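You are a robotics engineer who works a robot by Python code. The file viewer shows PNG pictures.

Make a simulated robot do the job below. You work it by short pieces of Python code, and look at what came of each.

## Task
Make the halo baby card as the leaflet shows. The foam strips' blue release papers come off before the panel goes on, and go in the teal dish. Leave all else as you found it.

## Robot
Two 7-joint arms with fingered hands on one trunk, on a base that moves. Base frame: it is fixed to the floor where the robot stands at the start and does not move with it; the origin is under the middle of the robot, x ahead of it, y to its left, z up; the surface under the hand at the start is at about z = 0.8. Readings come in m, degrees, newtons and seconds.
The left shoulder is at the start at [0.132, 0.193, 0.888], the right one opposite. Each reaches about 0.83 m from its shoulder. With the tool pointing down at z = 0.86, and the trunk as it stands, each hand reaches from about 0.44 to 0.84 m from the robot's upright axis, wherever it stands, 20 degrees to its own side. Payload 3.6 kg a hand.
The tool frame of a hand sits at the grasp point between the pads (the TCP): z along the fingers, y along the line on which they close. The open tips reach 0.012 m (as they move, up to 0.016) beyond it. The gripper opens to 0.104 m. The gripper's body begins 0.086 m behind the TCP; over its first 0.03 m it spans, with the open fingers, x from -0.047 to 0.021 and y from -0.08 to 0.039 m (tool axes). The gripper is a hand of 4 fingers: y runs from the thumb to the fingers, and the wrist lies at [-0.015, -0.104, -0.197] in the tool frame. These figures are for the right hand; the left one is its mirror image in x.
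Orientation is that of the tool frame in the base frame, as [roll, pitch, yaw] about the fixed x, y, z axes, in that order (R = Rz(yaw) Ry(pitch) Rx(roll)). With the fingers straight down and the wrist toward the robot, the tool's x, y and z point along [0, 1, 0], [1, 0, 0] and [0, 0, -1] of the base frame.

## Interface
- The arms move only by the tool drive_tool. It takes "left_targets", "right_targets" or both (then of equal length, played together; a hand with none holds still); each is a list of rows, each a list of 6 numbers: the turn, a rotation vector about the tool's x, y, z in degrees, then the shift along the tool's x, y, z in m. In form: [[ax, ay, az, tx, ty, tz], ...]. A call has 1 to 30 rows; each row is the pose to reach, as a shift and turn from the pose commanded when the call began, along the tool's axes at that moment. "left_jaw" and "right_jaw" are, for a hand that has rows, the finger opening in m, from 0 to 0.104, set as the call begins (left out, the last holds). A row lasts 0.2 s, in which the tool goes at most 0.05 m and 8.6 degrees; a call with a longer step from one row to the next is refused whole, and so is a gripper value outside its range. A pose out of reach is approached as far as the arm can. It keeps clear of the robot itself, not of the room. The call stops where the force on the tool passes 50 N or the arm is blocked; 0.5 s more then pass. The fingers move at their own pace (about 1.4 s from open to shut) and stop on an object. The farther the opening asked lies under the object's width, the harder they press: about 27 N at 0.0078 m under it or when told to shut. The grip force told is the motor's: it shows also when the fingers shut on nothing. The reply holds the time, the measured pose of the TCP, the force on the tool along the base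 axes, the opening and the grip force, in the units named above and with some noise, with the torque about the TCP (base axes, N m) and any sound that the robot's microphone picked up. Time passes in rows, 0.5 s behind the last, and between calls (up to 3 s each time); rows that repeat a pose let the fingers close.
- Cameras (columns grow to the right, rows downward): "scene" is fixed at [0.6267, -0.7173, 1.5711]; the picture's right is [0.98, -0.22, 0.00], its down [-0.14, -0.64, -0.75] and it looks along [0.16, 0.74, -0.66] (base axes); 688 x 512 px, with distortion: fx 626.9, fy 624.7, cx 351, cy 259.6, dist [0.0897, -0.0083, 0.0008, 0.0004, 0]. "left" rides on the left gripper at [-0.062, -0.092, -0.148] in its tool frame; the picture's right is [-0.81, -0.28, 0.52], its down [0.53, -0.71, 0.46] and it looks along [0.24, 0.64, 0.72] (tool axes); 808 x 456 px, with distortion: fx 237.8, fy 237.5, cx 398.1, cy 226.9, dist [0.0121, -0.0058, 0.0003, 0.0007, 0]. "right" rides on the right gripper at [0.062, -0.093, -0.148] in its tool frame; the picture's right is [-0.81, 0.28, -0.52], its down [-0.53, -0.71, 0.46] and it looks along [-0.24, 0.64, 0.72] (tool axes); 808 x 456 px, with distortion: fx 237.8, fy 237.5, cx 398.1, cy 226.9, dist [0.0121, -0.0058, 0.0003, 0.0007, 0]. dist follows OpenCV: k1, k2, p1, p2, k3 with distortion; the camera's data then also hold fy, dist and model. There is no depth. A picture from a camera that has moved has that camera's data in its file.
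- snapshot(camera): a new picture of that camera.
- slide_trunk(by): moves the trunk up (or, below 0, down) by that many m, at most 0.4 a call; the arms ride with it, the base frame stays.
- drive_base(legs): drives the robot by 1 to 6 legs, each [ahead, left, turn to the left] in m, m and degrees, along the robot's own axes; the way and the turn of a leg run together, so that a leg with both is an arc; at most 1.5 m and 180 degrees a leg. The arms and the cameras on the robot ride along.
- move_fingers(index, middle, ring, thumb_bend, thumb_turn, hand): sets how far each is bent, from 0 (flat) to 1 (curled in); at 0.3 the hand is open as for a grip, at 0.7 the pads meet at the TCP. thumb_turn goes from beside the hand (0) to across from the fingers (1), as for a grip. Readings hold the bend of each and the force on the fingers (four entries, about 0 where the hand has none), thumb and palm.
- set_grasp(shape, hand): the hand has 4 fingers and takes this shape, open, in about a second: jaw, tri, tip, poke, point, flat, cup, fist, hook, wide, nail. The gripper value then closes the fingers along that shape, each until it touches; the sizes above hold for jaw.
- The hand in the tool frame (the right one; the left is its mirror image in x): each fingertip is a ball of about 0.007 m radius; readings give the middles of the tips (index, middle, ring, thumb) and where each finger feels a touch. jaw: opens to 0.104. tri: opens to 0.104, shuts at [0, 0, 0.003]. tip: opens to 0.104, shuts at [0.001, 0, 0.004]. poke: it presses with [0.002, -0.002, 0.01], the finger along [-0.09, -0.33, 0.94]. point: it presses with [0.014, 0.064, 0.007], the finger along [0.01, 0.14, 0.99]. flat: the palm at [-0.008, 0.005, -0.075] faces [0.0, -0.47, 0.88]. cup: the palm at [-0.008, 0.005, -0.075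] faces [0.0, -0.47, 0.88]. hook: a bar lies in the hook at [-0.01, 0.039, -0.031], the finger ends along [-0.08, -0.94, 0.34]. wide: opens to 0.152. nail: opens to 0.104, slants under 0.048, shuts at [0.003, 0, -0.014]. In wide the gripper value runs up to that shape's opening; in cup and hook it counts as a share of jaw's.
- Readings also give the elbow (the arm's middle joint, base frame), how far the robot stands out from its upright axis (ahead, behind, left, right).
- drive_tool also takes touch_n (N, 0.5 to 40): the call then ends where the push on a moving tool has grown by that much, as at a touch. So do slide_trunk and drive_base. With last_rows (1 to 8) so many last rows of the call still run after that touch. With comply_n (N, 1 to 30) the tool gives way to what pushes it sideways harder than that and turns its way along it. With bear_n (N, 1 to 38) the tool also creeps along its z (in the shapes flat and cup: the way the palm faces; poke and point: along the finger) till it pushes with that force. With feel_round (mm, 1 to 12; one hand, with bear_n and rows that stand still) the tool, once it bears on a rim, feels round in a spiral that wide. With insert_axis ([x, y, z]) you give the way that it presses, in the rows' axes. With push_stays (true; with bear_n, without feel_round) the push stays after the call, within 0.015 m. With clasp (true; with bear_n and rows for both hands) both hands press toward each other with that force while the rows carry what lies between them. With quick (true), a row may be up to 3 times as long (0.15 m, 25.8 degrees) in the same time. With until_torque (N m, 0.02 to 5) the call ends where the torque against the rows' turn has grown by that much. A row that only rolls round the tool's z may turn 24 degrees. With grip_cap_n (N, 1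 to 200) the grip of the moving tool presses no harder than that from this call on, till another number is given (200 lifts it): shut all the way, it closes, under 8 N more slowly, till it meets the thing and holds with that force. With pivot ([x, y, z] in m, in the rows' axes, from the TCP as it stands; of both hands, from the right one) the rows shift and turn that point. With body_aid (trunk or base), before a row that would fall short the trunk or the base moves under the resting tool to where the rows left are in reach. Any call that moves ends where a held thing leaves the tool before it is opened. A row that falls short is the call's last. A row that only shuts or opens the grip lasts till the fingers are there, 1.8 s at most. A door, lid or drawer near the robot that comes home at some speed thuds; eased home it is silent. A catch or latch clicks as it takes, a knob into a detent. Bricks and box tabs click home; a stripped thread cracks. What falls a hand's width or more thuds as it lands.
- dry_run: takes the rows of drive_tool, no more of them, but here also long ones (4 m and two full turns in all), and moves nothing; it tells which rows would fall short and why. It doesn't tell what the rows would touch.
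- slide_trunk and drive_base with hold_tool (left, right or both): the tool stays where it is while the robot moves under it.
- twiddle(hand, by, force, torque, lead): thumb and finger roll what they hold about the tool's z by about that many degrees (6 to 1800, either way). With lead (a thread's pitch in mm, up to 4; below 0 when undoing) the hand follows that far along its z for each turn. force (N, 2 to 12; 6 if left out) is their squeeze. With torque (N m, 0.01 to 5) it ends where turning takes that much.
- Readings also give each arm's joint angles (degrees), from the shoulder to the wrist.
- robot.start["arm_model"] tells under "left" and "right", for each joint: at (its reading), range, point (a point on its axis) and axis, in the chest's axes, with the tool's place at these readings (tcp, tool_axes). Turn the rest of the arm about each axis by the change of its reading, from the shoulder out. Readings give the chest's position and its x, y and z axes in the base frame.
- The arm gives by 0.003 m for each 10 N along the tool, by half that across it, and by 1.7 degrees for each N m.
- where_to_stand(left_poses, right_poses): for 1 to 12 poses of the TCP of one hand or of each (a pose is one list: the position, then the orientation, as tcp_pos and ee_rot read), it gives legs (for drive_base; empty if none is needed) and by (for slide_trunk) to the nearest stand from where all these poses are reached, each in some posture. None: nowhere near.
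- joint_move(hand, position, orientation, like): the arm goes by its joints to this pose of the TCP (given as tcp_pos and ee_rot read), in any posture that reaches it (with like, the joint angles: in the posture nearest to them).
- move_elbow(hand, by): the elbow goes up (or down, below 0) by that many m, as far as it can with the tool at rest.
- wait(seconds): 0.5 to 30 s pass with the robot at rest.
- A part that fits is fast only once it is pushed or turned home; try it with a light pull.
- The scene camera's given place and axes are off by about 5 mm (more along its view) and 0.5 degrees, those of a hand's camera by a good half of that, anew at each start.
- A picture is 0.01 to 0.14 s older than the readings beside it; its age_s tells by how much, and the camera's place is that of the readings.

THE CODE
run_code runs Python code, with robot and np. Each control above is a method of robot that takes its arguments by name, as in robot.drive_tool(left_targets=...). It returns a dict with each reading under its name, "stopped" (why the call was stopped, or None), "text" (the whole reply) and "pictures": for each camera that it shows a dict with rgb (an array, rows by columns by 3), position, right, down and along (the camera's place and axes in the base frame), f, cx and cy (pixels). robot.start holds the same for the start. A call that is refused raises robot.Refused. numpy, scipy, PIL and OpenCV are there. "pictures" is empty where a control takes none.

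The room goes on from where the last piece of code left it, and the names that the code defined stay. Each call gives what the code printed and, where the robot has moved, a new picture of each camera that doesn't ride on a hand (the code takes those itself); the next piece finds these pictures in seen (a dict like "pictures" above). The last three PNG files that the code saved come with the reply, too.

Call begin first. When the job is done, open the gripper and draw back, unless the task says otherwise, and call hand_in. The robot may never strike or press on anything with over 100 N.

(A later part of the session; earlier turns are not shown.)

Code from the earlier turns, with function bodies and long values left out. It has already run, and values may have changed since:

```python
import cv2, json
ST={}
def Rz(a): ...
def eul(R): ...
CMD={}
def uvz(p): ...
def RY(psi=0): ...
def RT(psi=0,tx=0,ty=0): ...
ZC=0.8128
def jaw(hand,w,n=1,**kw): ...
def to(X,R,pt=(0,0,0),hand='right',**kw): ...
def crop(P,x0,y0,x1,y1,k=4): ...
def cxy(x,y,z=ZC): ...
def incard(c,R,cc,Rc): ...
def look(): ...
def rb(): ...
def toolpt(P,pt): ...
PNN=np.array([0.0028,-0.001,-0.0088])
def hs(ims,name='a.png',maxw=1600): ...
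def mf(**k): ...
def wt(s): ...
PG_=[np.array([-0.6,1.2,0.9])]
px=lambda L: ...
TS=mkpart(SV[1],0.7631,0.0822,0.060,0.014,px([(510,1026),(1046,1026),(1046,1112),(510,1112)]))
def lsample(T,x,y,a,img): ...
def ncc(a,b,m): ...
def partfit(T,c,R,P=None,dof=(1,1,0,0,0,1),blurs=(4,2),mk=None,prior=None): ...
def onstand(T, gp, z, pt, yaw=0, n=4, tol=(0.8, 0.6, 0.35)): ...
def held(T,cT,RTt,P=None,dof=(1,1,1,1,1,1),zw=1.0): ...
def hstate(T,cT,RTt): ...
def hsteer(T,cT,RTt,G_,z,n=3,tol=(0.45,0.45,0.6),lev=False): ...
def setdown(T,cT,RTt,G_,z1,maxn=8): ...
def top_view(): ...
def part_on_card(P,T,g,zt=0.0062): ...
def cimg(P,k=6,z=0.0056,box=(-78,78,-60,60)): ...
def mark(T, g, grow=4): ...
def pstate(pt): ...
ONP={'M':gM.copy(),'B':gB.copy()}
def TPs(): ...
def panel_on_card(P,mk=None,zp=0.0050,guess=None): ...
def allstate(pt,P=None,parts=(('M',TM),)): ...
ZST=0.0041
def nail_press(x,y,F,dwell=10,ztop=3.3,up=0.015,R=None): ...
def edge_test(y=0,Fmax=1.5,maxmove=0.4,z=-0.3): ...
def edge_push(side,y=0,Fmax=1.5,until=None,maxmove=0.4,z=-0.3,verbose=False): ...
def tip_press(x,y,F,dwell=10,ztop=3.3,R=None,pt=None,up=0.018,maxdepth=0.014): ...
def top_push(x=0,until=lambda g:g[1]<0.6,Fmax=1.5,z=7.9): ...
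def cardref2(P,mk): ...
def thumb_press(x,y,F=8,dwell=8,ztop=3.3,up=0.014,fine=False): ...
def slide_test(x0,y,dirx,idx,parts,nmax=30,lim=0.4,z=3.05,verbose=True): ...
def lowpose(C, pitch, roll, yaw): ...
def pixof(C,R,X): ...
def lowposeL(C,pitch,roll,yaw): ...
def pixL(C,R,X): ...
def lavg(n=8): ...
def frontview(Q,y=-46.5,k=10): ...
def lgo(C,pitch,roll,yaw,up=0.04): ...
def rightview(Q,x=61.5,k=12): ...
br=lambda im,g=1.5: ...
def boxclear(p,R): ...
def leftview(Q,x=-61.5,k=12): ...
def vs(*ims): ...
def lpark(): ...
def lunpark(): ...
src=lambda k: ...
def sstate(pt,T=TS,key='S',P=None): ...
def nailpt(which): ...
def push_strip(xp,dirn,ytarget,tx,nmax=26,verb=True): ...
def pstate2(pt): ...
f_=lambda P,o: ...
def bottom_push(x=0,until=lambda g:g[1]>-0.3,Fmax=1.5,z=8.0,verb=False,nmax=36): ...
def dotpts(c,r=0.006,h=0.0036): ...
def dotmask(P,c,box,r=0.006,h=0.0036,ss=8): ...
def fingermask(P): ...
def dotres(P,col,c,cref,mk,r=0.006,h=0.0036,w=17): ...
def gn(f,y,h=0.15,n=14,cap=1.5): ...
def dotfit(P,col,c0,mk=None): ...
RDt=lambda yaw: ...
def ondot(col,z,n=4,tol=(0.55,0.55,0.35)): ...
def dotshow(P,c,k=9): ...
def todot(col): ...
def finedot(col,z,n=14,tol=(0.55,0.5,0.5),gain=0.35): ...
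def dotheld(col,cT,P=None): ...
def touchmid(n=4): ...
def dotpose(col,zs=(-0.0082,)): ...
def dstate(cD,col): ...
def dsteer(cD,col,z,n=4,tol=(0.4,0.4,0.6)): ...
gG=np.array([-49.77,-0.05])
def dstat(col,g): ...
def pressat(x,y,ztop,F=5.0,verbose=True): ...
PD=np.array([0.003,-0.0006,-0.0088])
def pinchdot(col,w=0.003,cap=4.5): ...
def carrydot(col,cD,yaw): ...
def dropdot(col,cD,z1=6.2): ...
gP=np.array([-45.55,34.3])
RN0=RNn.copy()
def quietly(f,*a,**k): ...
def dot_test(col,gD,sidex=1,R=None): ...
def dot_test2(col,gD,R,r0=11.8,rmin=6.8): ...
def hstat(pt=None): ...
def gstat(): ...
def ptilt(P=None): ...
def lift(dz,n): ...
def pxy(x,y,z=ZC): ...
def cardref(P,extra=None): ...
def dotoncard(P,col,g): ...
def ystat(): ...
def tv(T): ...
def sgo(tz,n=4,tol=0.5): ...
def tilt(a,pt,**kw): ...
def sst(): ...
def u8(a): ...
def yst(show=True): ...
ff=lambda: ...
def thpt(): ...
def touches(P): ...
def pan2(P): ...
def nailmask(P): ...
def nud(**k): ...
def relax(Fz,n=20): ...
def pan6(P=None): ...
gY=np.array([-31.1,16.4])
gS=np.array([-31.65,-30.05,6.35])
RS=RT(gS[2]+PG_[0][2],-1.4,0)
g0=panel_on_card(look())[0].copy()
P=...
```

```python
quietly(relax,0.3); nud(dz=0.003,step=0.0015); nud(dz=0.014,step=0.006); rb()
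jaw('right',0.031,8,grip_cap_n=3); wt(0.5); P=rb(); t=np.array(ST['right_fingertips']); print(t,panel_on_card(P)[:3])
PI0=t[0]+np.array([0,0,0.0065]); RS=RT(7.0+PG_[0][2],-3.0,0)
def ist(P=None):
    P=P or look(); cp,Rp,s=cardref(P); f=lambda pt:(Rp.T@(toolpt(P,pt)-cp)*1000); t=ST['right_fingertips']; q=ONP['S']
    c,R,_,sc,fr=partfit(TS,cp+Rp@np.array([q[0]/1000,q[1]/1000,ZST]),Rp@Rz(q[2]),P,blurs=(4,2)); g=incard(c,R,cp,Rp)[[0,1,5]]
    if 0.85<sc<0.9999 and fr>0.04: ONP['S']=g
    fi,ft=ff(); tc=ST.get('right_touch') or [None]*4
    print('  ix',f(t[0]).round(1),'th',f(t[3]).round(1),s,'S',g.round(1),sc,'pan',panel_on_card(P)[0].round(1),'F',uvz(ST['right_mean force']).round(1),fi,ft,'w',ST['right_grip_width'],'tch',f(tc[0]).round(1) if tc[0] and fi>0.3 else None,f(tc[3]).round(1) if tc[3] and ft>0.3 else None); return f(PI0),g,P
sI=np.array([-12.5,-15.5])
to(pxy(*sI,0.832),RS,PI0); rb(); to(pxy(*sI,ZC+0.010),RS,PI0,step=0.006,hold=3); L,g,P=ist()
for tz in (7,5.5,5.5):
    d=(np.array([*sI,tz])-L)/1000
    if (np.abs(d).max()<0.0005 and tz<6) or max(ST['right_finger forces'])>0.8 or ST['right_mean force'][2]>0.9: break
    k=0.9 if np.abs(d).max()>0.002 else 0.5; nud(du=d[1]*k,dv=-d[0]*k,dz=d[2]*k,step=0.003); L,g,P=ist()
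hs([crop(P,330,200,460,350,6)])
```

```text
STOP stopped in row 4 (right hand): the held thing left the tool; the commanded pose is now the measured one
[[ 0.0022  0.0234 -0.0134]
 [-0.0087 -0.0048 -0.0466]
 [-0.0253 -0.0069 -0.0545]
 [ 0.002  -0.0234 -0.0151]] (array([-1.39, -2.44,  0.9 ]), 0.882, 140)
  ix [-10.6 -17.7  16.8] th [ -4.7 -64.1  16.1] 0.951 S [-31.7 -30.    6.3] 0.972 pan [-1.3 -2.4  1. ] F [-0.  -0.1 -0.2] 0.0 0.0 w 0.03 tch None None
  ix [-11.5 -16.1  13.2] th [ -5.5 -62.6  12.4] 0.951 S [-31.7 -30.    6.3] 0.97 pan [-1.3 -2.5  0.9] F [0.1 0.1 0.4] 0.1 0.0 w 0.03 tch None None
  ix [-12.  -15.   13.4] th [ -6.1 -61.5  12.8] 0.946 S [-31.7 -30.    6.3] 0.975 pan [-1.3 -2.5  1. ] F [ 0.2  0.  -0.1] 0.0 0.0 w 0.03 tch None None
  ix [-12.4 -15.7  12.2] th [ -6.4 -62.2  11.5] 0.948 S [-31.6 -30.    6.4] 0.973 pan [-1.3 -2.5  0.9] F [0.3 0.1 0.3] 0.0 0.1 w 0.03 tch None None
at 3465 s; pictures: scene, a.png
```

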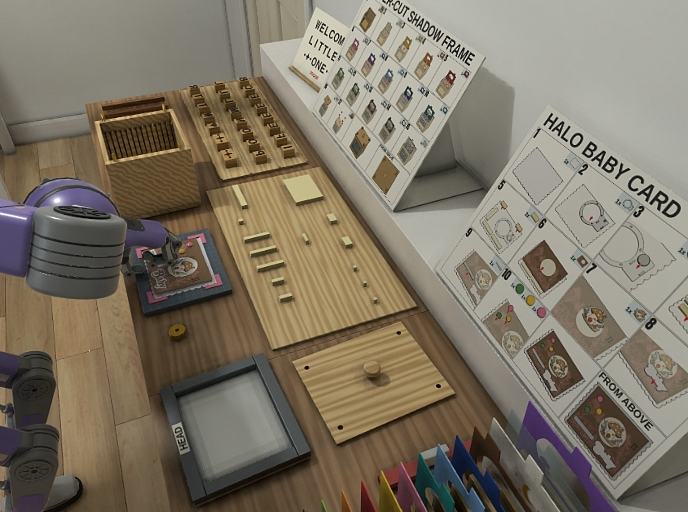

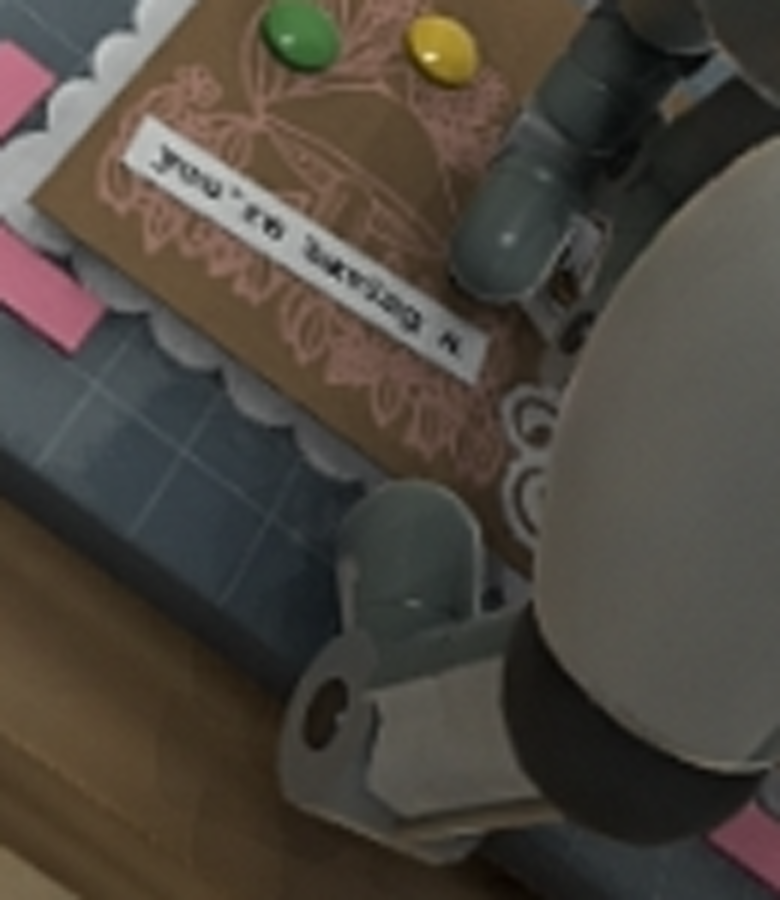

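```python
jaw('right',0.0265,6,grip_cap_n=3); wt(0.5); t=np.array(ST['right_fingertips']); PI0=t[0]+np.array([0,0,0.0065]); sI=np.array([-12.5,-16.2]); L,g,P=ist()
for tz in (5.0,5.0,5.0):
    d=(np.array([*sI,tz])-L)/1000
    if (np.abs(d).max()<0.0005 and tz<6) or max(ST['right_finger forces'])>0.8 or ST['right_mean force'][2]>0.9: break
    k=0.8 if np.abs(d).max()>0.0015 else 0.5; nud(du=d[1]*k,dv=-d[0]*k,dz=d[2]*k,step=0.003); L,g,P=ist()
for i in range(14):
    if ST['right_mean force'][2]>3.5: break
    nud(dz=-0.0005); L,g,P=ist()
hs([crop(P,330,200,460,350,6)])
```

```text
ix [-11.5 -17.9  12.9] th [ -7.  -59.9  11.7] 0.944 S [-31.6 -30.    6.4] 0.972 pan [-1.3 -2.5  0.8] F [-0.3 -0.   0.2] 0.0 0.1 w 0.0274 tch None None
  ix [-12.5 -17.5  12. ] th [ -8.  -59.5  10.7] 0.947 S [-31.6 -30.    6.4] 0.978 pan [-1.4 -2.5  0.9] F [-0.5  0.1  0. ] 0.1 0.0 w 0.0274 tch None None
  ix [-12.4 -17.5  11.9] th [ -8.  -59.5  10.7] 0.945 S [-31.6 -30.    6.4] 0.976 pan [-1.4 -2.4  0.9] F [ 0.3 -0.1  0.2] 0.0 0.0 w 0.0274 tch None None
  ix [-12.5 -17.4  11.9] th [ -7.9 -59.5  10.7] 0.947 S [-31.6 -30.    6.4] 0.976 pan [-1.4 -2.4  0.9] F [-0.1  0.2 -0.2] 0.0 0.0 w 0.0274 tch None None
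  ix [-12.4 -17.2  11.2] th [ -7.9 -59.3   9.8] 0.946 S [-31.6 -30.    6.5] 0.977 pan [-1.4 -2.4  0.8] F [0.3 0.  1.2] 1.8 0.1 w 0.0274 tch [-16.4 -21.    3.7] None
  ix [-13.1 -18.5  11.1] th [ -7.9 -59.1  10.1] 0.953 S [-31.7 -30.    6.4] 0.98 pan [-1.4 -2.3  0.9] F [0.4 0.1 2.4] 1.6 0.0 w 0.0267 tch [-16.4 -22.3   3.7] None
  ix [-12.8 -18.6  10.6] th [ -7.5 -59.2   9.7] 0.949 S [-31.7 -30.    6.5] 0.978 pan [-1.3 -2.4  0.9] F [0.9 0.5 2.1] 3.0 0.1 w 0.027 tch [-15.6 -22.5   2.8] None
  ix [-12.7 -17.8  10.4] th [ -7.4 -58.4   9.4] 0.952 S [-31.6 -30.    6.5] 0.979 pan [-1.3 -2.4  0.9] F [-0.3  0.1  4.5] 4.6 0.0 w 0.0263 tch [-15.6 -21.4   4.2] None
at 3474 s; pictures: scene, a.png
```

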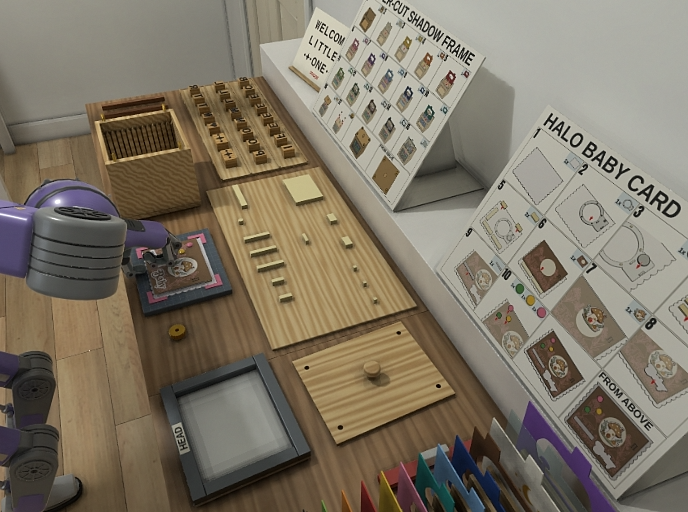

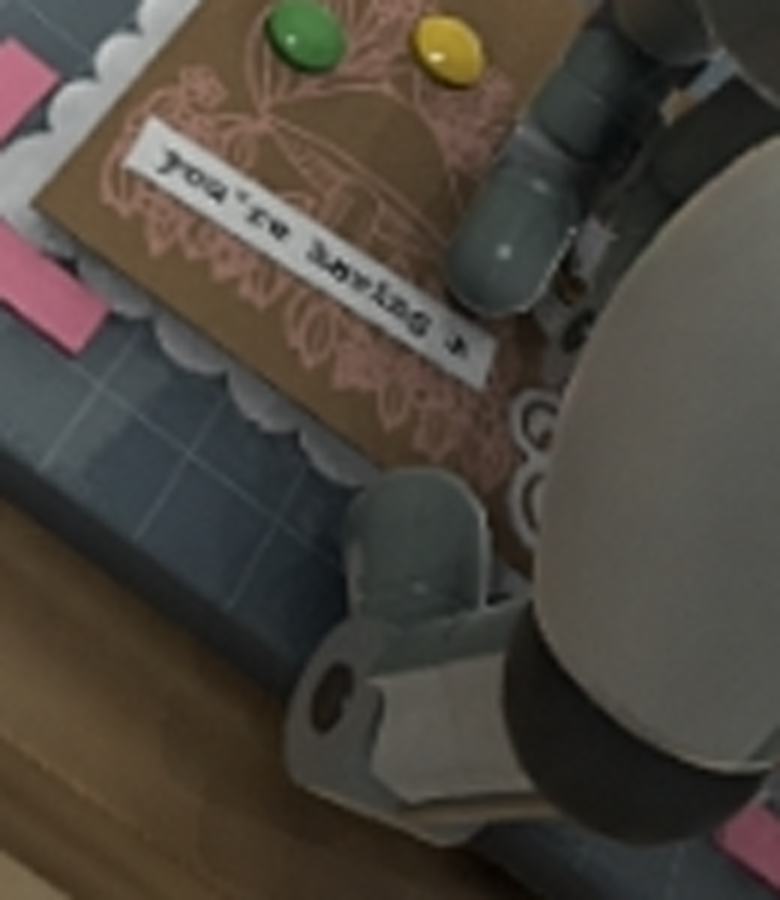

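```python
toe=np.array(ST['right_fingertips'][0])+[0,-0.004,0.007]
quietly(tilt,-1.0,toe,soft=True); L,g,P=ist()
r,_=quietly(jaw,'right',0.0185,6,grip_cap_n=4,soft=True); print(r['stopped'],ST.get('sound'),ST['right_grip_force']); L,g,P=ist(); im1=crop(P,330,200,460,350,5)
wt(1.5); print(ST['right_grip_force']); L,g,P=ist()
hs([im1,crop(P,330,200,460,350,5)])
```

```text
ix [-12.7 -18.6  10.9] th [ -7.4 -59.1   9.2] 0.953 S [-31.6 -30.    6.4] 0.976 pan [-1.3 -2.4  0.9] F [-1.1 -0.5  4.2] 4.6 0.0 w 0.0266 tch [-15.9 -22.9   3.1] None
None None 4.3
  ix [-12.6 -20.3  10.9] th [ -7.4 -54.8  10.5] 0.955 S [-31.6 -30.    2.5] 0.972 pan [-1.3 -2.4  0.9] F [ 0.1 -0.1  3. ] 4.2 4.3 w 0.0204 tch [-12.7 -25.5   3.6] [ -9.5 -49.2   1.9]
4.7
  ix [-12.6 -20.4  10.8] th [ -7.2 -54.8  10.4] 0.954 S [-31.6 -30.    2.3] 0.976 pan [-1.3 -2.4  0.8] F [-0.1 -0.2  2.8] 4.2 4.3 w 0.0204 tch [-13.4 -25.9   3.3] [ -9.5 -48.7   2.5]
at 3478 s; pictures: scene, a.png
```

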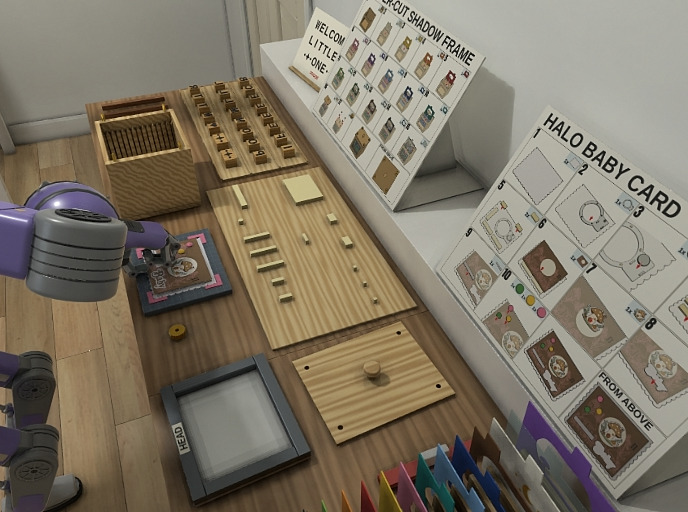

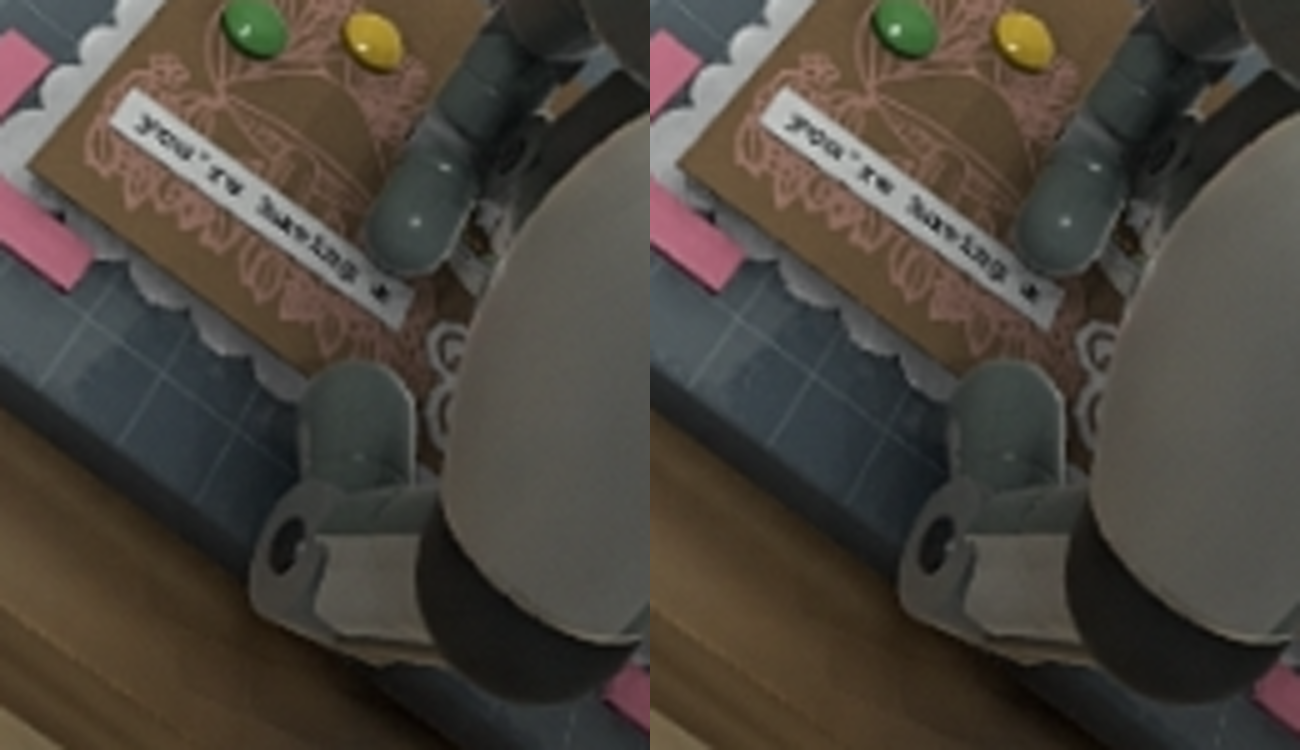

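```python
for cap in (5.5,7,9):
    r=nud(hold=7,grip_cap_n=cap); print(cap,ST.get('sound'),ST['right_grip_force']); L,g,P=ist()
    if abs(g[1]+30.0)>0.5 or max(ff())<2.5: break
hs([crop(P,330,200,460,350,6)])
```

```text
5.5 None 2.6
  ix [-12.3 -22.2  10.7] th [ -7.6 -54.4   8.2] 0.952 S [-31.7 -30.1   0.8] 0.981 pan [-1.4 -2.4  0.8] F [-0.1 -0.1  3.1] 4.6 4.1 w 0.019 tch [-13.2 -25.2   3.6] [ -9.4 -48.9   2.4]
7 None 1.6
  ix [-12.2 -21.5  10.9] th [ -6.6 -55.5   8.4] 0.956 S [-31.6 -30.    1.6] 0.978 pan [-1.4 -2.4  0.8] F [ 0.2 -0.1  3.9] 5.6 0.2 w 0.019 tch [-13.8 -26.2   3.8] None
9 None 1.9
  ix [-12.3 -22.   10.8] th [ -6.8 -54.9   8.7] 0.956 S [-31.6 -30.    1.6] 0.98 pan [-1.4 -2.4  0.7] F [ 0.1 -0.3  4.1] 4.4 1.9 w 0.019 tch [-13.2 -25.7   2.9] [ -6.7 -48.2   2.9]
at 3484 s; pictures: scene, a.png
```

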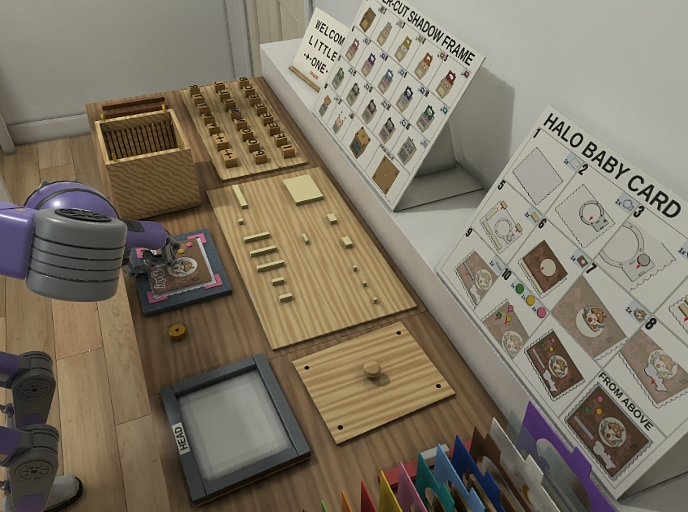

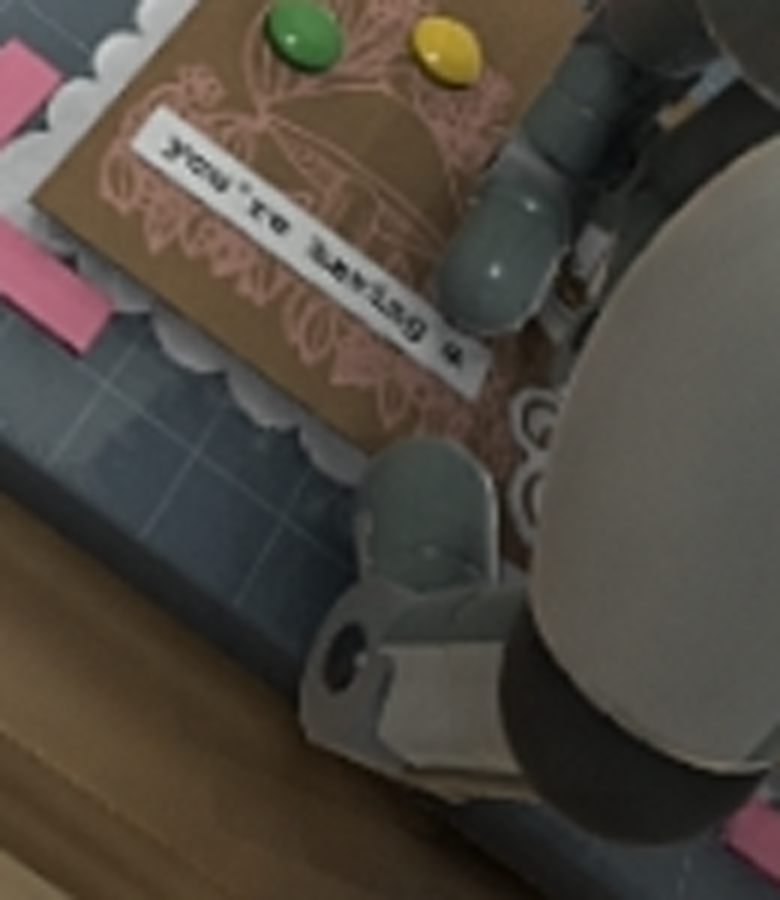

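```python
r,_=quietly(jaw,'right',0.025,6,grip_cap_n=5,soft=True); print(r['stopped'],ST.get('sound'),ST['right_grip_force']); L,g,P=ist(); wt(1.5); L,g,P=ist()
hs([crop(P,330,200,460,350,6)])
```

```text
None None 0.0
  ix [-12.1 -19.6  10.5] th [ -6.6 -56.9   8.5] 0.957 S [-31.6 -30.    6.4] 0.978 pan [-1.4 -2.3  0.8] F [-0.3 -0.   2.7] 2.9 0.1 w 0.0245 tch [-14.9 -23.9   4.5] None
  ix [-11.9 -18.8   9.8] th [ -6.5 -57.4   8.2] 0.953 S [-31.6 -30.    6.4] 0.974 pan [-1.3 -2.3  0.8] F [-0.8 -0.2  2.7] 2.7 0.1 w 0.0251 tch [-15.5 -23.1   3.6] None
at 3487 s; pictures: scene, a.png
```

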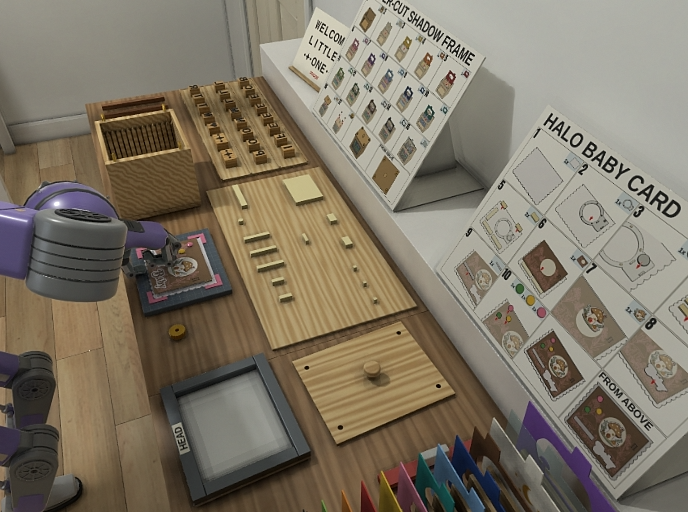

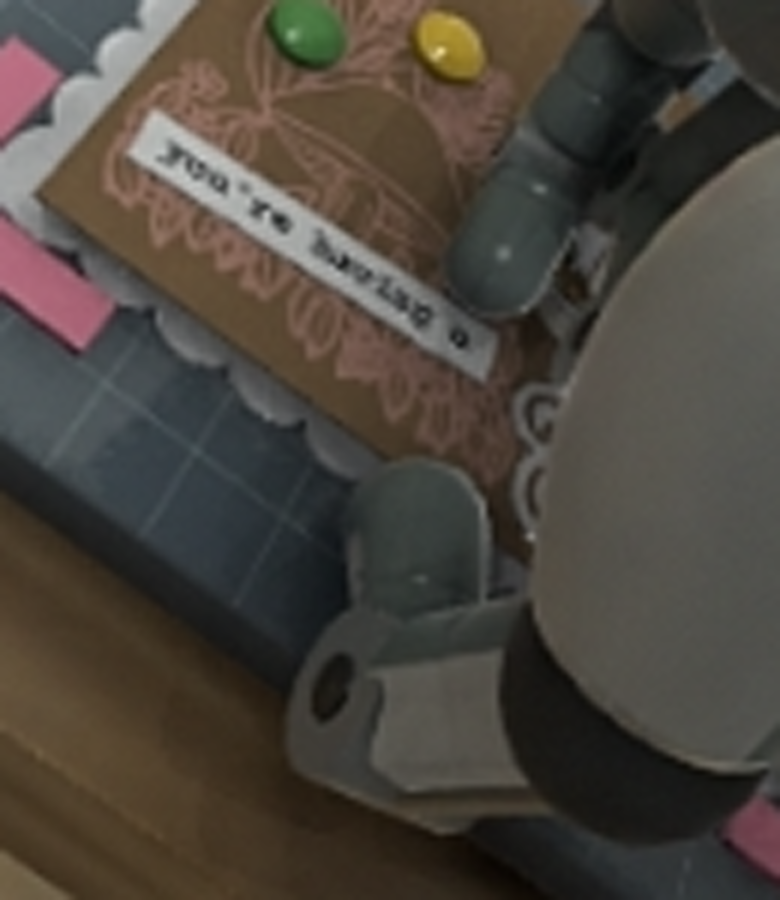

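```python
nud(dz=-0.0005)
r,_=quietly(jaw,'right',0.0155,6,grip_cap_n=7,soft=True); print(r['stopped'],ST.get('sound'),ST['right_grip_force']); L,g,P=ist(); im1=crop(P,330,200,460,350,5)
wt(1.5); print(ST['right_grip_force']); L,g,P=ist()
hs([im1,crop(P,330,200,460,350,5)])
```

```text
None None 1.4
  ix [-11.4 -28.4   9.4] th [ -7.9 -53.2   8.1] 0.731 S [-32.3 -29.2  13. ] 0.205 pan [-2.2 -0.3  1. ] F [-0.8 -0.2  2.4] 2.5 2.5 w 0.0129 tch [-13.4 -27.7   1.7] [ -8.7 -48.6   2.4]
0.1
  ix [-11.3 -27.    9.3] th [ -8.  -56.7   8.5] 0.629 S [-32.3 -29.8  11.5] 0.224 pan [-2.2 -0.4  1. ] F [-1.4  0.   3.3] 5.0 0.0 w 0.0155 tch [-15.  -29.9   3.2] None
at 3492 s; pictures: scene, a.png
```

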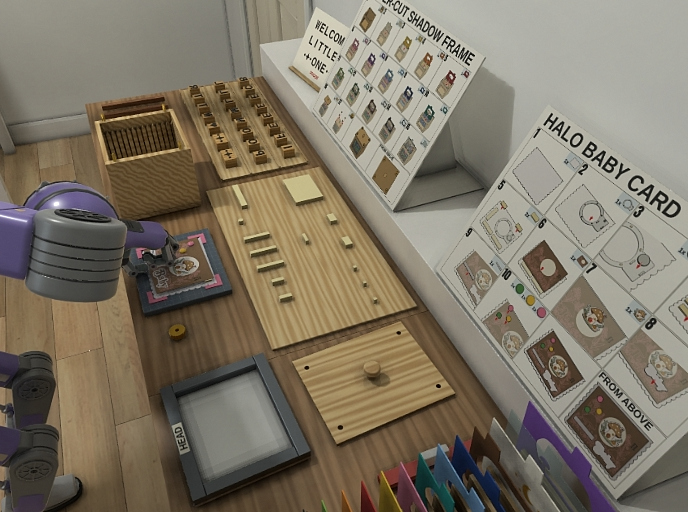

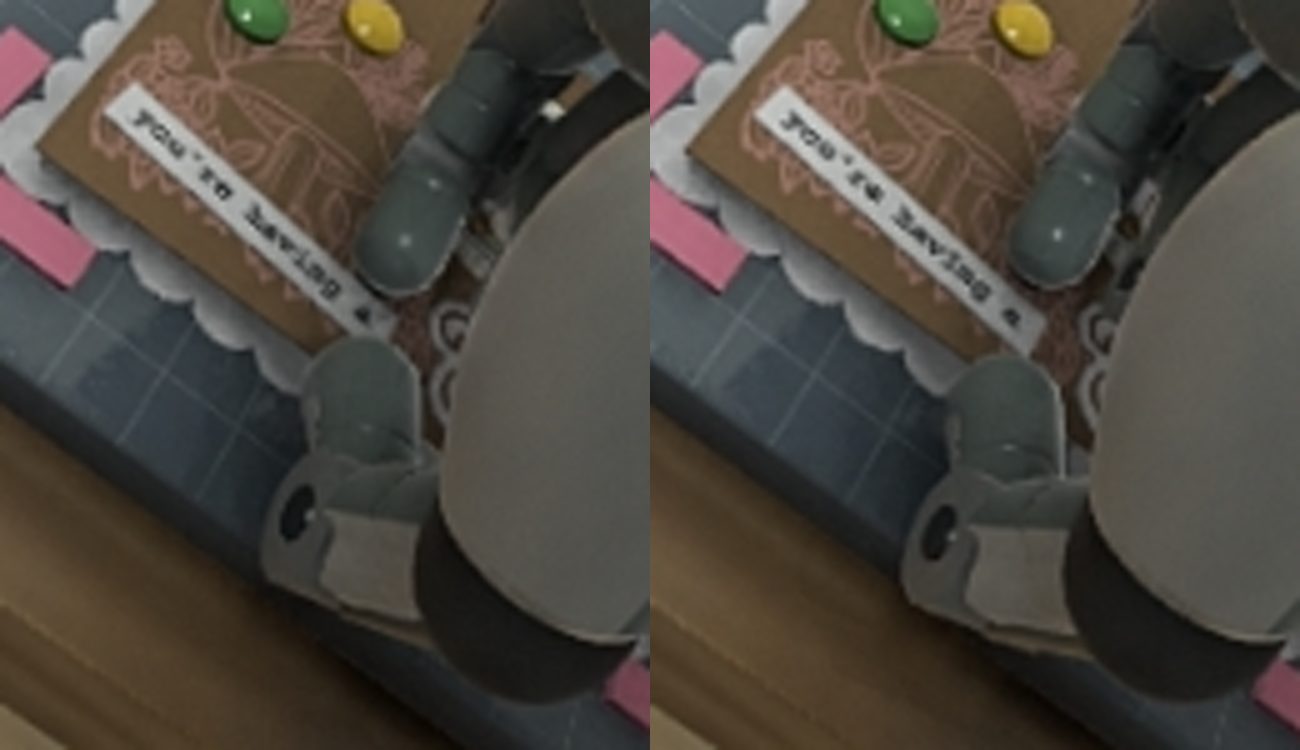

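```python
nud(dz=0.001,du=-0.0004); nud(dz=0.003,step=0.0015); nud(dz=0.018,step=0.006); rb(); to(cxy(-10,0,0.85),RY(0),PNN)
for g_ in ([-32,-33,-4],[-32,-35,-8],[-32,-37,-8]): mark(TS,np.array(g_,float),grow=4)
P=top_view(); print(panel_on_card(P)[:3]); res=[part_on_card(P,TS,np.array(g_,float),zt=0.0041) for g_ in ([-32,-33,-4],[-32,-35,-8],[-32,-37,-8])]; print(res); hs([cimg(P,8,z=0.0037)])
```

```text
STOP stopped in row 2 (right hand): the held thing left the tool; the commanded pose is now the measured one
(array([-2.01,  0.33,  1.31]), 0.987, 282)
[(array([-31.96, -32.21,   5.88]), 0.215, 0.49, 0.988), (array([-31.75, -36.19,  -6.1 ]), 0.995, 0.49, 0.988), (array([-31.75, -36.19,  -6.1 ]), 0.995, 0.49, 0.988)]
at 3497 s; pictures: scene, a.png
```

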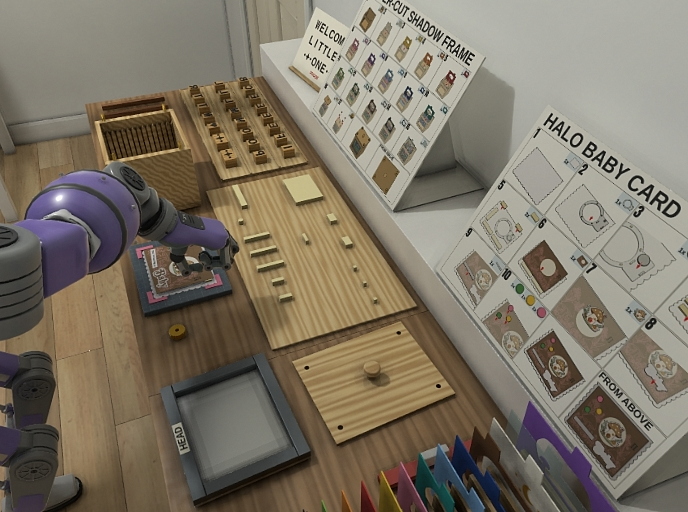

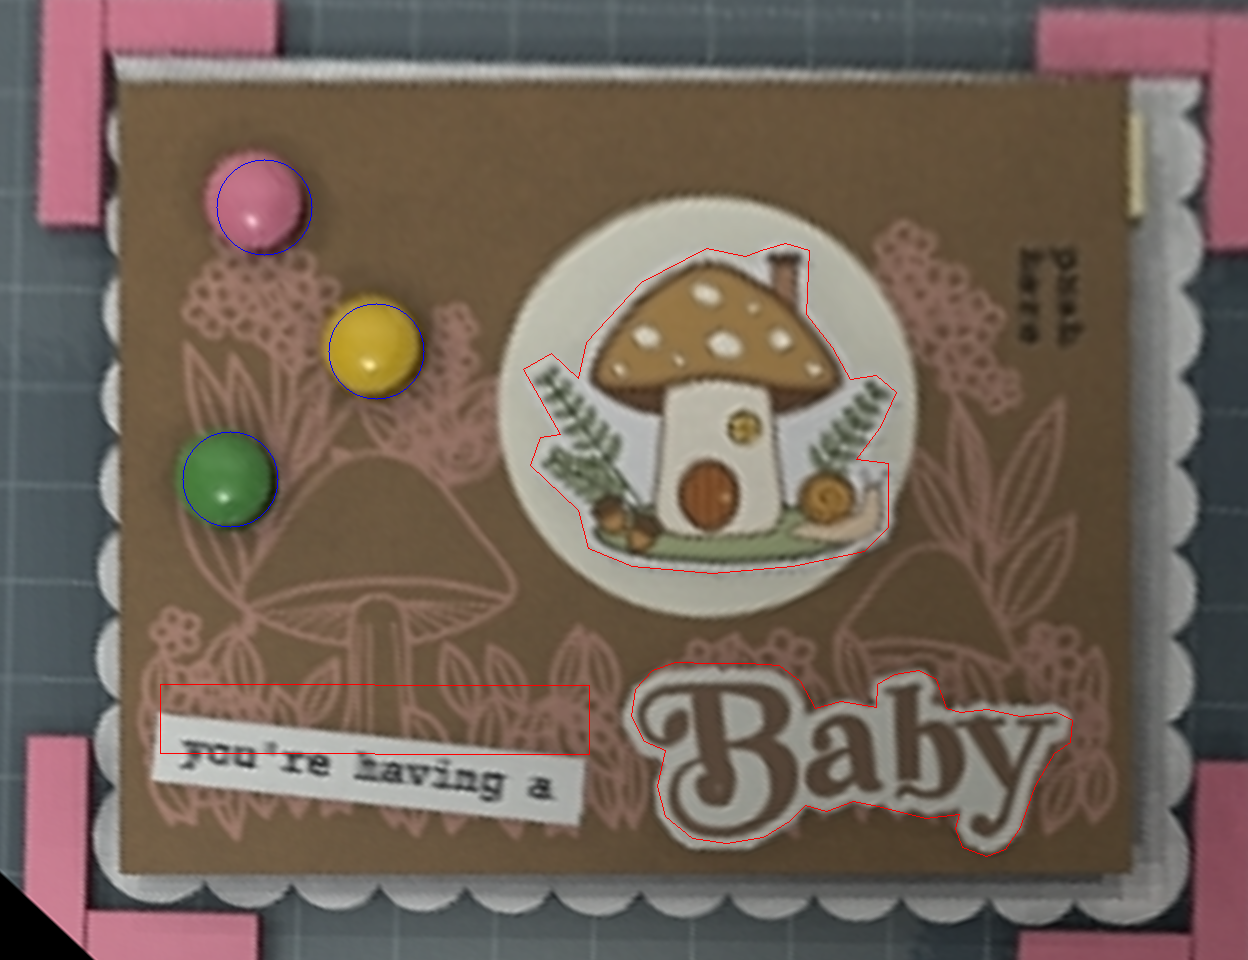

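```python
ONP['S']=np.array([-31.75,-36.19,-6.1])
jaw('right',0.034,6,grip_cap_n=5); wt(0.5); print(ST['right_fingertips']); mf(index=0.97); wt(1.5); CMD.clear(); rb(); t=np.array(ST['right_fingertips']); print(t,ST['right_finger forces'])
PT0=t[3]+np.array([0,0.0058,0.0077]); RS=RT(PG_[0][2],1.0,0)
def tst(P=None):
    P=P or look(); cp,Rp,s=cardref(P); f=lambda pt:(Rp.T@(toolpt(P,pt)-cp)*1000); t=ST['right_fingertips']; q=ONP['S']
    c,R,_,sc,fr=partfit(TS,cp+Rp@np.array([q[0]/1000,q[1]/1000,ZST]),Rp@Rz(q[2]),P,blurs=(4,2)); g=incard(c,R,cp,Rp)[[0,1,5]]
    if 0.85<sc<0.9999 and fr>0.04: ONP['S']=g
    fi,ft=ff(); tc=ST.get('right_touch') or [None]*4
    print('  toe',f(PT0).round(1),'th',f(t[3]).round(1),s,'S',g.round(1),sc,'pan',panel_on_card(P)[0].round(1),'F',uvz(ST['right_mean force']).round(1),fi,ft,'tch',f(tc[3]).round(1) if tc[3] and ft>0.3 else None); return f(PT0),ONP['S'].copy(),P
sT=np.array([-30.3,-43.8])
to(pxy(*sT,0.834),RS,PT0); rb(); to(pxy(*sT,ZC+0.010),RS,PT0,step=0.006,hold=3); L,g,P=tst()
for tz in (7,5.3,5.3,5.3):
    d=(np.array([*sT,tz])-L)/1000
    if (np.abs(d).max()<0.0006 and tz<6) or max(ST['right_finger forces'])>0.8 or ST['right_mean force'][2]>0.9: break
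    k=0.9 if np.abs(d).max()>0.002 else 0.6; nud(du=d[1]*k,dv=-d[0]*k,dz=d[2]*k,step=0.003); L,g,P=tst()
hs([crop(P,330,200,460,350,6)])
```

```text
[[0.0018, 0.0244, -0.0145], [-0.0082, -0.0041, -0.0472], [-0.0254, -0.0081, -0.0553], [0.0019, -0.024, -0.0142]]
[[ 0.0061  0.0047 -0.0233]
 [-0.0082 -0.0041 -0.0472]
 [-0.0254 -0.0081 -0.0553]
 [ 0.0019 -0.024  -0.0142]] [0.0, 0.0, 0.1, 0.0, 0.0, 0.0]
  toe [-30.4 -44.6   9.8] th [-30.4 -50.2  17.6] 0.597 S [-31.8 -36.2  -6.2] 0.974 pan [-2.4  0.2  1.4] F [-0.3 -0.1 -0.1] 0.1 0.0 tch None
  toe [-30.4 -44.7   7.6] th [-30.4 -50.3  15.4] 0.614 S [-31.8 -36.2  -6.1] 0.976 pan [-2.4  0.2  1.4] F [-0.2  0.2  0.2] 0.1 0.0 tch None
  toe [-30.4 -44.9   5.7] th [-30.4 -50.5  13.5] 0.56 S [-31.8 -36.2  -6.2] 0.983 pan [-2.4  0.3  1.5] F [ 0.3 -0.2 -0.2] 0.1 0.1 tch None
  toe [-30.5 -44.8   5.8] th [-30.4 -50.4  13.7] 0.565 S [-31.8 -36.3  -6.5] 0.983 pan [-2.5  0.3  1.5] F [0.  0.  0.2] 0.1 0.1 tch None
  toe [-30.9 -43.3   5.7] th [-30.9 -48.9  13.5] 0.581 S [-31.8 -36.2  -6.2] 0.982 pan [-2.4  0.2  1.5] F [ 0.  -0.   0.3] 0.0 0.0 tch None
at 3509 s; pictures: scene, a.png
```

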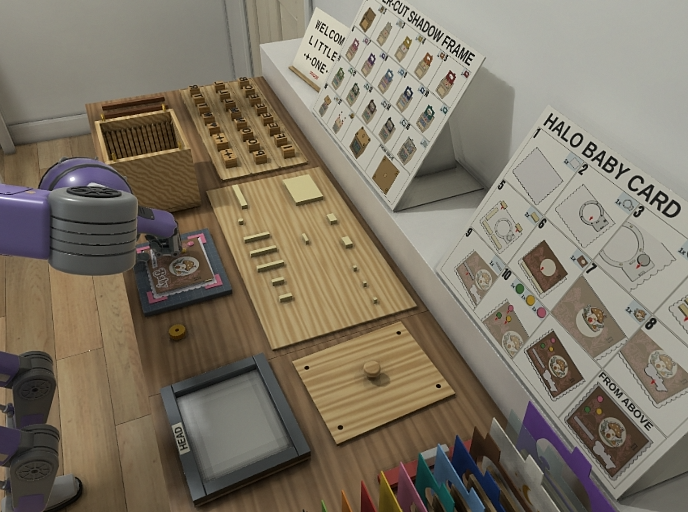

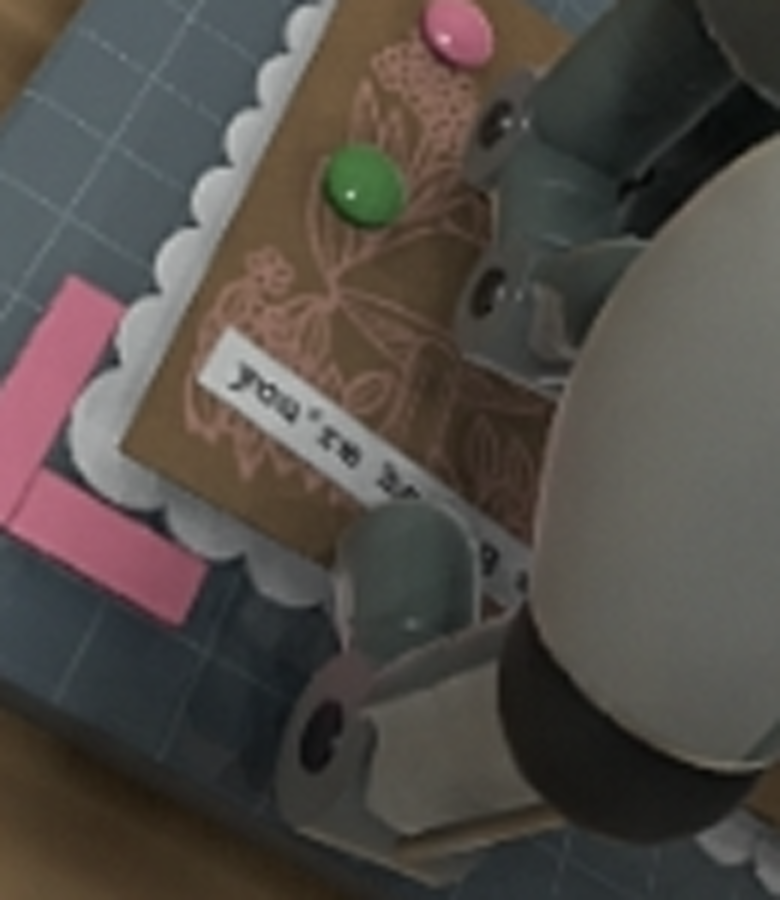

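```python
print(ST['right_fingertips'])
_nm2=nailmask
def nailmask(P):
    m=_nm2(P)
    if CURL[0]: cv2.fillPoly(m,[np.array([[403,250],[404,222],[412,200],[430,185],[440,270],[415,268]],np.int32)],1)
    return m
CURL=[True]
for i in range(10):
    if max(ST['right_finger forces'])>0.35 or ST['right_mean force'][2]>0.8: break
    nud(dz=-0.0004,hold=4); L,g,P=tst()
print(ST['right_finger forces'],ST['right_touch'])
```

```text
[[0.0049, -0.0088, -0.0529], [-0.0082, -0.0041, -0.0472], [-0.0254, -0.0081, -0.0553], [0.0019, -0.024, -0.0142]]
  toe [-30.9 -43.3   5.6] th [-30.9 -48.9  13.4] 0.923 S [-31.8 -36.2  -6.2] 0.98 pan [-2.4  0.2  1.4] F [ 0.2 -0.1  0.2] 0.0 0.0 tch None
  toe [-30.4 -42.4   4.5] th [-30.4 -48.   12.3] 0.924 S [-31.8 -36.2  -6.1] 0.981 pan [-2.4  0.2  1.4] F [ 0.1 -0.1  0. ] 0.1 0.0 tch None
  toe [-30.4 -42.3   4.5] th [-30.4 -48.   12.3] 0.923 S [-31.7 -36.2  -6.1] 0.98 pan [-2.3  0.2  1.4] F [-0.1  0.3  0.2] 0.0 0.0 tch None
  toe [-30.4 -42.5   3.7] th [-30.4 -48.1  11.5] 0.928 S [-31.7 -36.2  -6.2] 0.985 pan [-2.4  0.2  1.4] F [-0.  -0.2 -0. ] 0.0 0.1 tch None
  toe [-30.4 -42.5   3.8] th [-30.4 -48.1  11.6] 0.926 S [-31.7 -36.2  -6.1] 0.984 pan [-2.4  0.2  1.4] F [ 0.3 -0.  -0.1] 0.1 0.1 tch None
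  toe [-30.4 -42.5   3.7] th [-30.4 -48.1  11.6] 0.929 S [-31.7 -36.2  -6.1] 0.985 pan [-2.4  0.2  1.4] F [ 0.1 -0.1  0.1] 0.1 0.1 tch None
  toe [-30.3 -42.4   2.6] th [-30.3 -48.   10.4] 0.927 S [-31.8 -36.2  -6. ] 0.98 pan [-2.3  0.4  1.4] F [ 0.1 -0.2  0.8] 0.0 0.6 tch [-29.8 -49.2   2.9]
[0.0, 0.1, 0.1, 0.0, 0.6, 0.0] [None, None, None, [0.0014, -0.025, -0.0067]]
at 3517 s; pictures: scene
```

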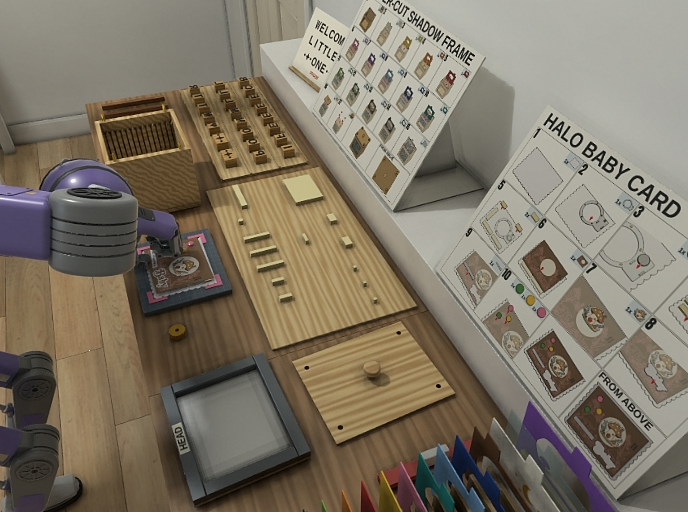

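```python
tc=np.array(ST['right_fingertips'][3])
for i in range(4):
    nud(dz=0.001,du=-0.0005 if i==0 else 0); quietly(tilt,3.0,tc,soft=True)
    for j in range(8):
        if ST['right_finger forces'][4]>0.35 or max(ST['right_finger forces'])>0.5: break
        nud(dz=-0.0004,hold=4)
    L,g,P=tst(); t_=np.array(ST['right_touch'][3])-ST['right_fingertips'][3]; print('tilt',eul(RY(1.4).T@P['tcp'][1]).round(1),'touch rel',(t_*1000).round(1),ST['right_finger forces'])
    if t_[1]>0.003: break
hs([crop(P,330,200,460,350,6)])
```

```text
toe [-30.5 -43.3   2.1] th [-30.5 -48.6  10.1] 0.915 S [-31.8 -36.2  -6.2] 0.977 pan [-2.3  0.3  1.4] F [-0.  -0.2  1.5] 0.0 1.5 tch [-26.4 -44.    3.1]
tilt [3.9 0.1 0.1] touch rel [-4.1  5.   6.7] [0.0, 0.0, 0.1, 0.0, 1.5, 0.0]
at 3523 s; pictures: scene, a.png
```

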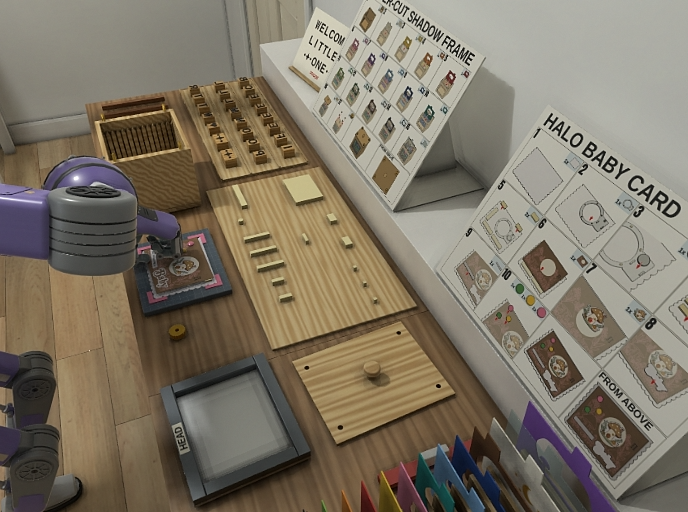

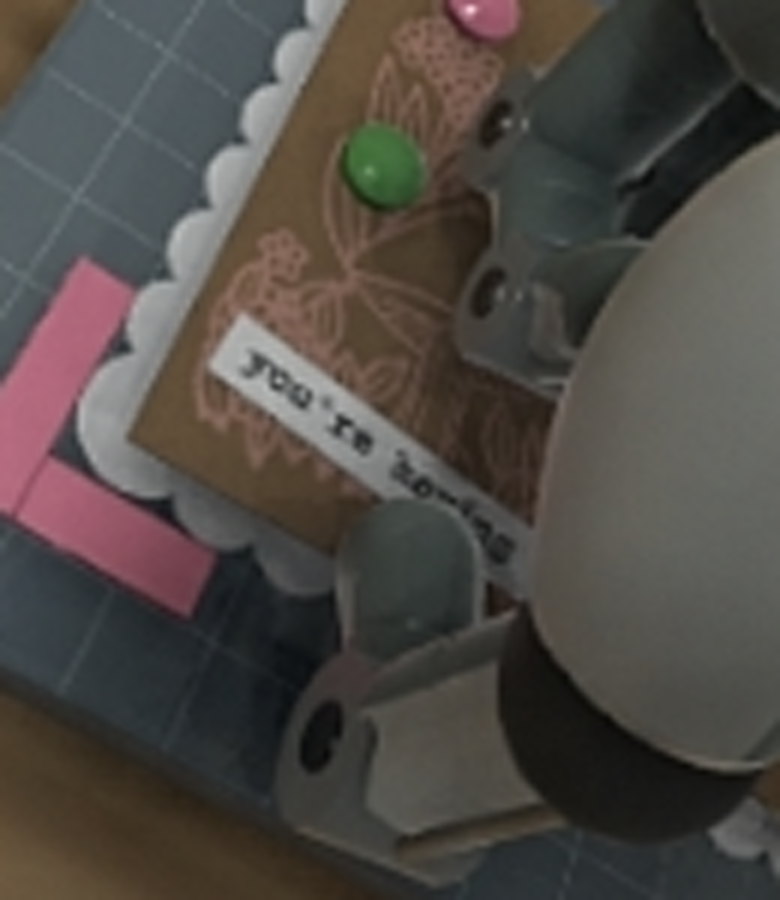

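```python
def thumb_slide(ytarget,nmax=26):
    zt=None
    for i in range(nmax):
        f=ST['right_finger forces'][4]; g=ONP['S']
        if g[1]>ytarget or np.linalg.norm(ST['right_mean force'])>3.5: break
        nud(du=0.0005,dz=0.0003 if f>1.1 else (-0.00025 if f<0.25 else 0)); L,g,P=tst()
        if L[1]>g[1]-3.0: print('nail over the strip?'); break
    return P
nud(dz=0.0004); L,g,P=tst()
P=thumb_slide(-33.5,16)
hs([crop(P,330,200,460,350,6)])
```

```text
toe [-30.5 -43.4   2.4] th [-30.5 -48.6  10.4] 0.909 S [-31.8 -36.2  -6.3] 0.978 pan [-2.2  0.2  1.4] F [ 0.1 -0.3  0.6] 0.0 0.7 tch [-26.8 -44.7   3.2]
  toe [-30.  -42.5   2.5] th [-30.  -47.8  10.6] 0.919 S [-31.7 -36.2  -6.3] 0.984 pan [-2.2  0.3  1.3] F [-0.2  0.1  0.4] 0.1 0.4 tch [-26.5 -42.8   2.1]
  toe [-30.  -42.5   2.4] th [-30.  -47.8  10.5] 0.919 S [-31.8 -36.2  -6.2] 0.984 pan [-2.3  0.3  1.3] F [0.2 0.3 0.5] 0.1 0.4 tch [-25.9 -43.1   2.8]
  toe [-29.7 -41.6   2.5] th [-29.7 -46.8  10.6] 0.926 S [-31.8 -36.2  -6.4] 0.983 pan [-2.3  0.3  1.4] F [ 0.1 -0.1  0.3] 0.0 0.2 tch None
  toe [-30.5 -41.1   2.5] th [-30.5 -46.4  10.6] 0.919 S [-31.7 -36.2  -6.3] 0.984 pan [-2.3  0.4  1.4] F [ 0.5 -0.   0.3] 0.0 0.2 tch None
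  toe [-30.2 -40.1   2.4] th [-30.2 -45.4  10.4] 0.924 S [-31.8 -36.   -6. ] 0.983 pan [-2.4  0.3  1.4] F [-0.2 -0.2 -0.1] 0.2 0.1 tch None
  toe [-30.1 -40.2   1.9] th [-30.1 -45.4  10. ] 0.915 S [-31.8 -35.9  -5.9] 0.984 pan [-2.4  0.3  1.4] F [-0.1 -0.1  1.7] 0.1 1.6 tch [-27.1 -42.    3.2]
  toe [-30.2 -40.2   2. ] th [-30.2 -45.5  10.1] 0.916 S [-31.8 -35.9  -5.9] 0.984 pan [-2.4  0.3  1.4] F [-0.4 -0.1  1.7] 0.1 1.7 tch [-27.2 -41.6   3.7]
  toe [-30.2 -39.4   2.5] th [-30.2 -44.7  10.6] 0.919 S [-31.6 -35.   -5.5] 0.986 pan [-2.2  0.4  1.4] F [-0.2  0.2  0.4] 0.0 0.5 tch [-26.7 -39.4   3.3]
  toe [-30.2 -39.4   2.4] th [-30.2 -44.7  10.5] 0.92 S [-31.6 -35.   -5.5] 0.986 pan [-2.3  0.4  1.4] F [ 0.4 -0.3  0.5] 0.0 0.7 tch [-26.1 -40.2   3. ]
  toe [-29.9 -38.6   2.7] th [-29.9 -43.8  10.8] 0.913 S [-31.5 -34.3  -5.5] 0.985 pan [-2.2  0.4  1.4] F [ 0.2 -0.3  0.4] 0.0 0.3 tch None
  toe [-29.9 -38.6   2.7] th [-29.9 -43.8  10.7] 0.91 S [-31.5 -34.3  -5.5] 0.985 pan [-2.2  0.4  1.4] F [-0.1  0.1  0.7] 0.1 0.4 tch [-26.  -39.4   3.2]
  toe [-30.2 -37.3   2.1] th [-30.2 -42.6  10.2] 0.902 S [-31.5 -33.2  -4.2] 0.985 pan [-2.3  0.4  1.4] F [-0.3 -0.5  1.6] 0.0 1.8 tch [-26.3 -39.    3.4]
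at 3534 s; pictures: scene, a.png
```

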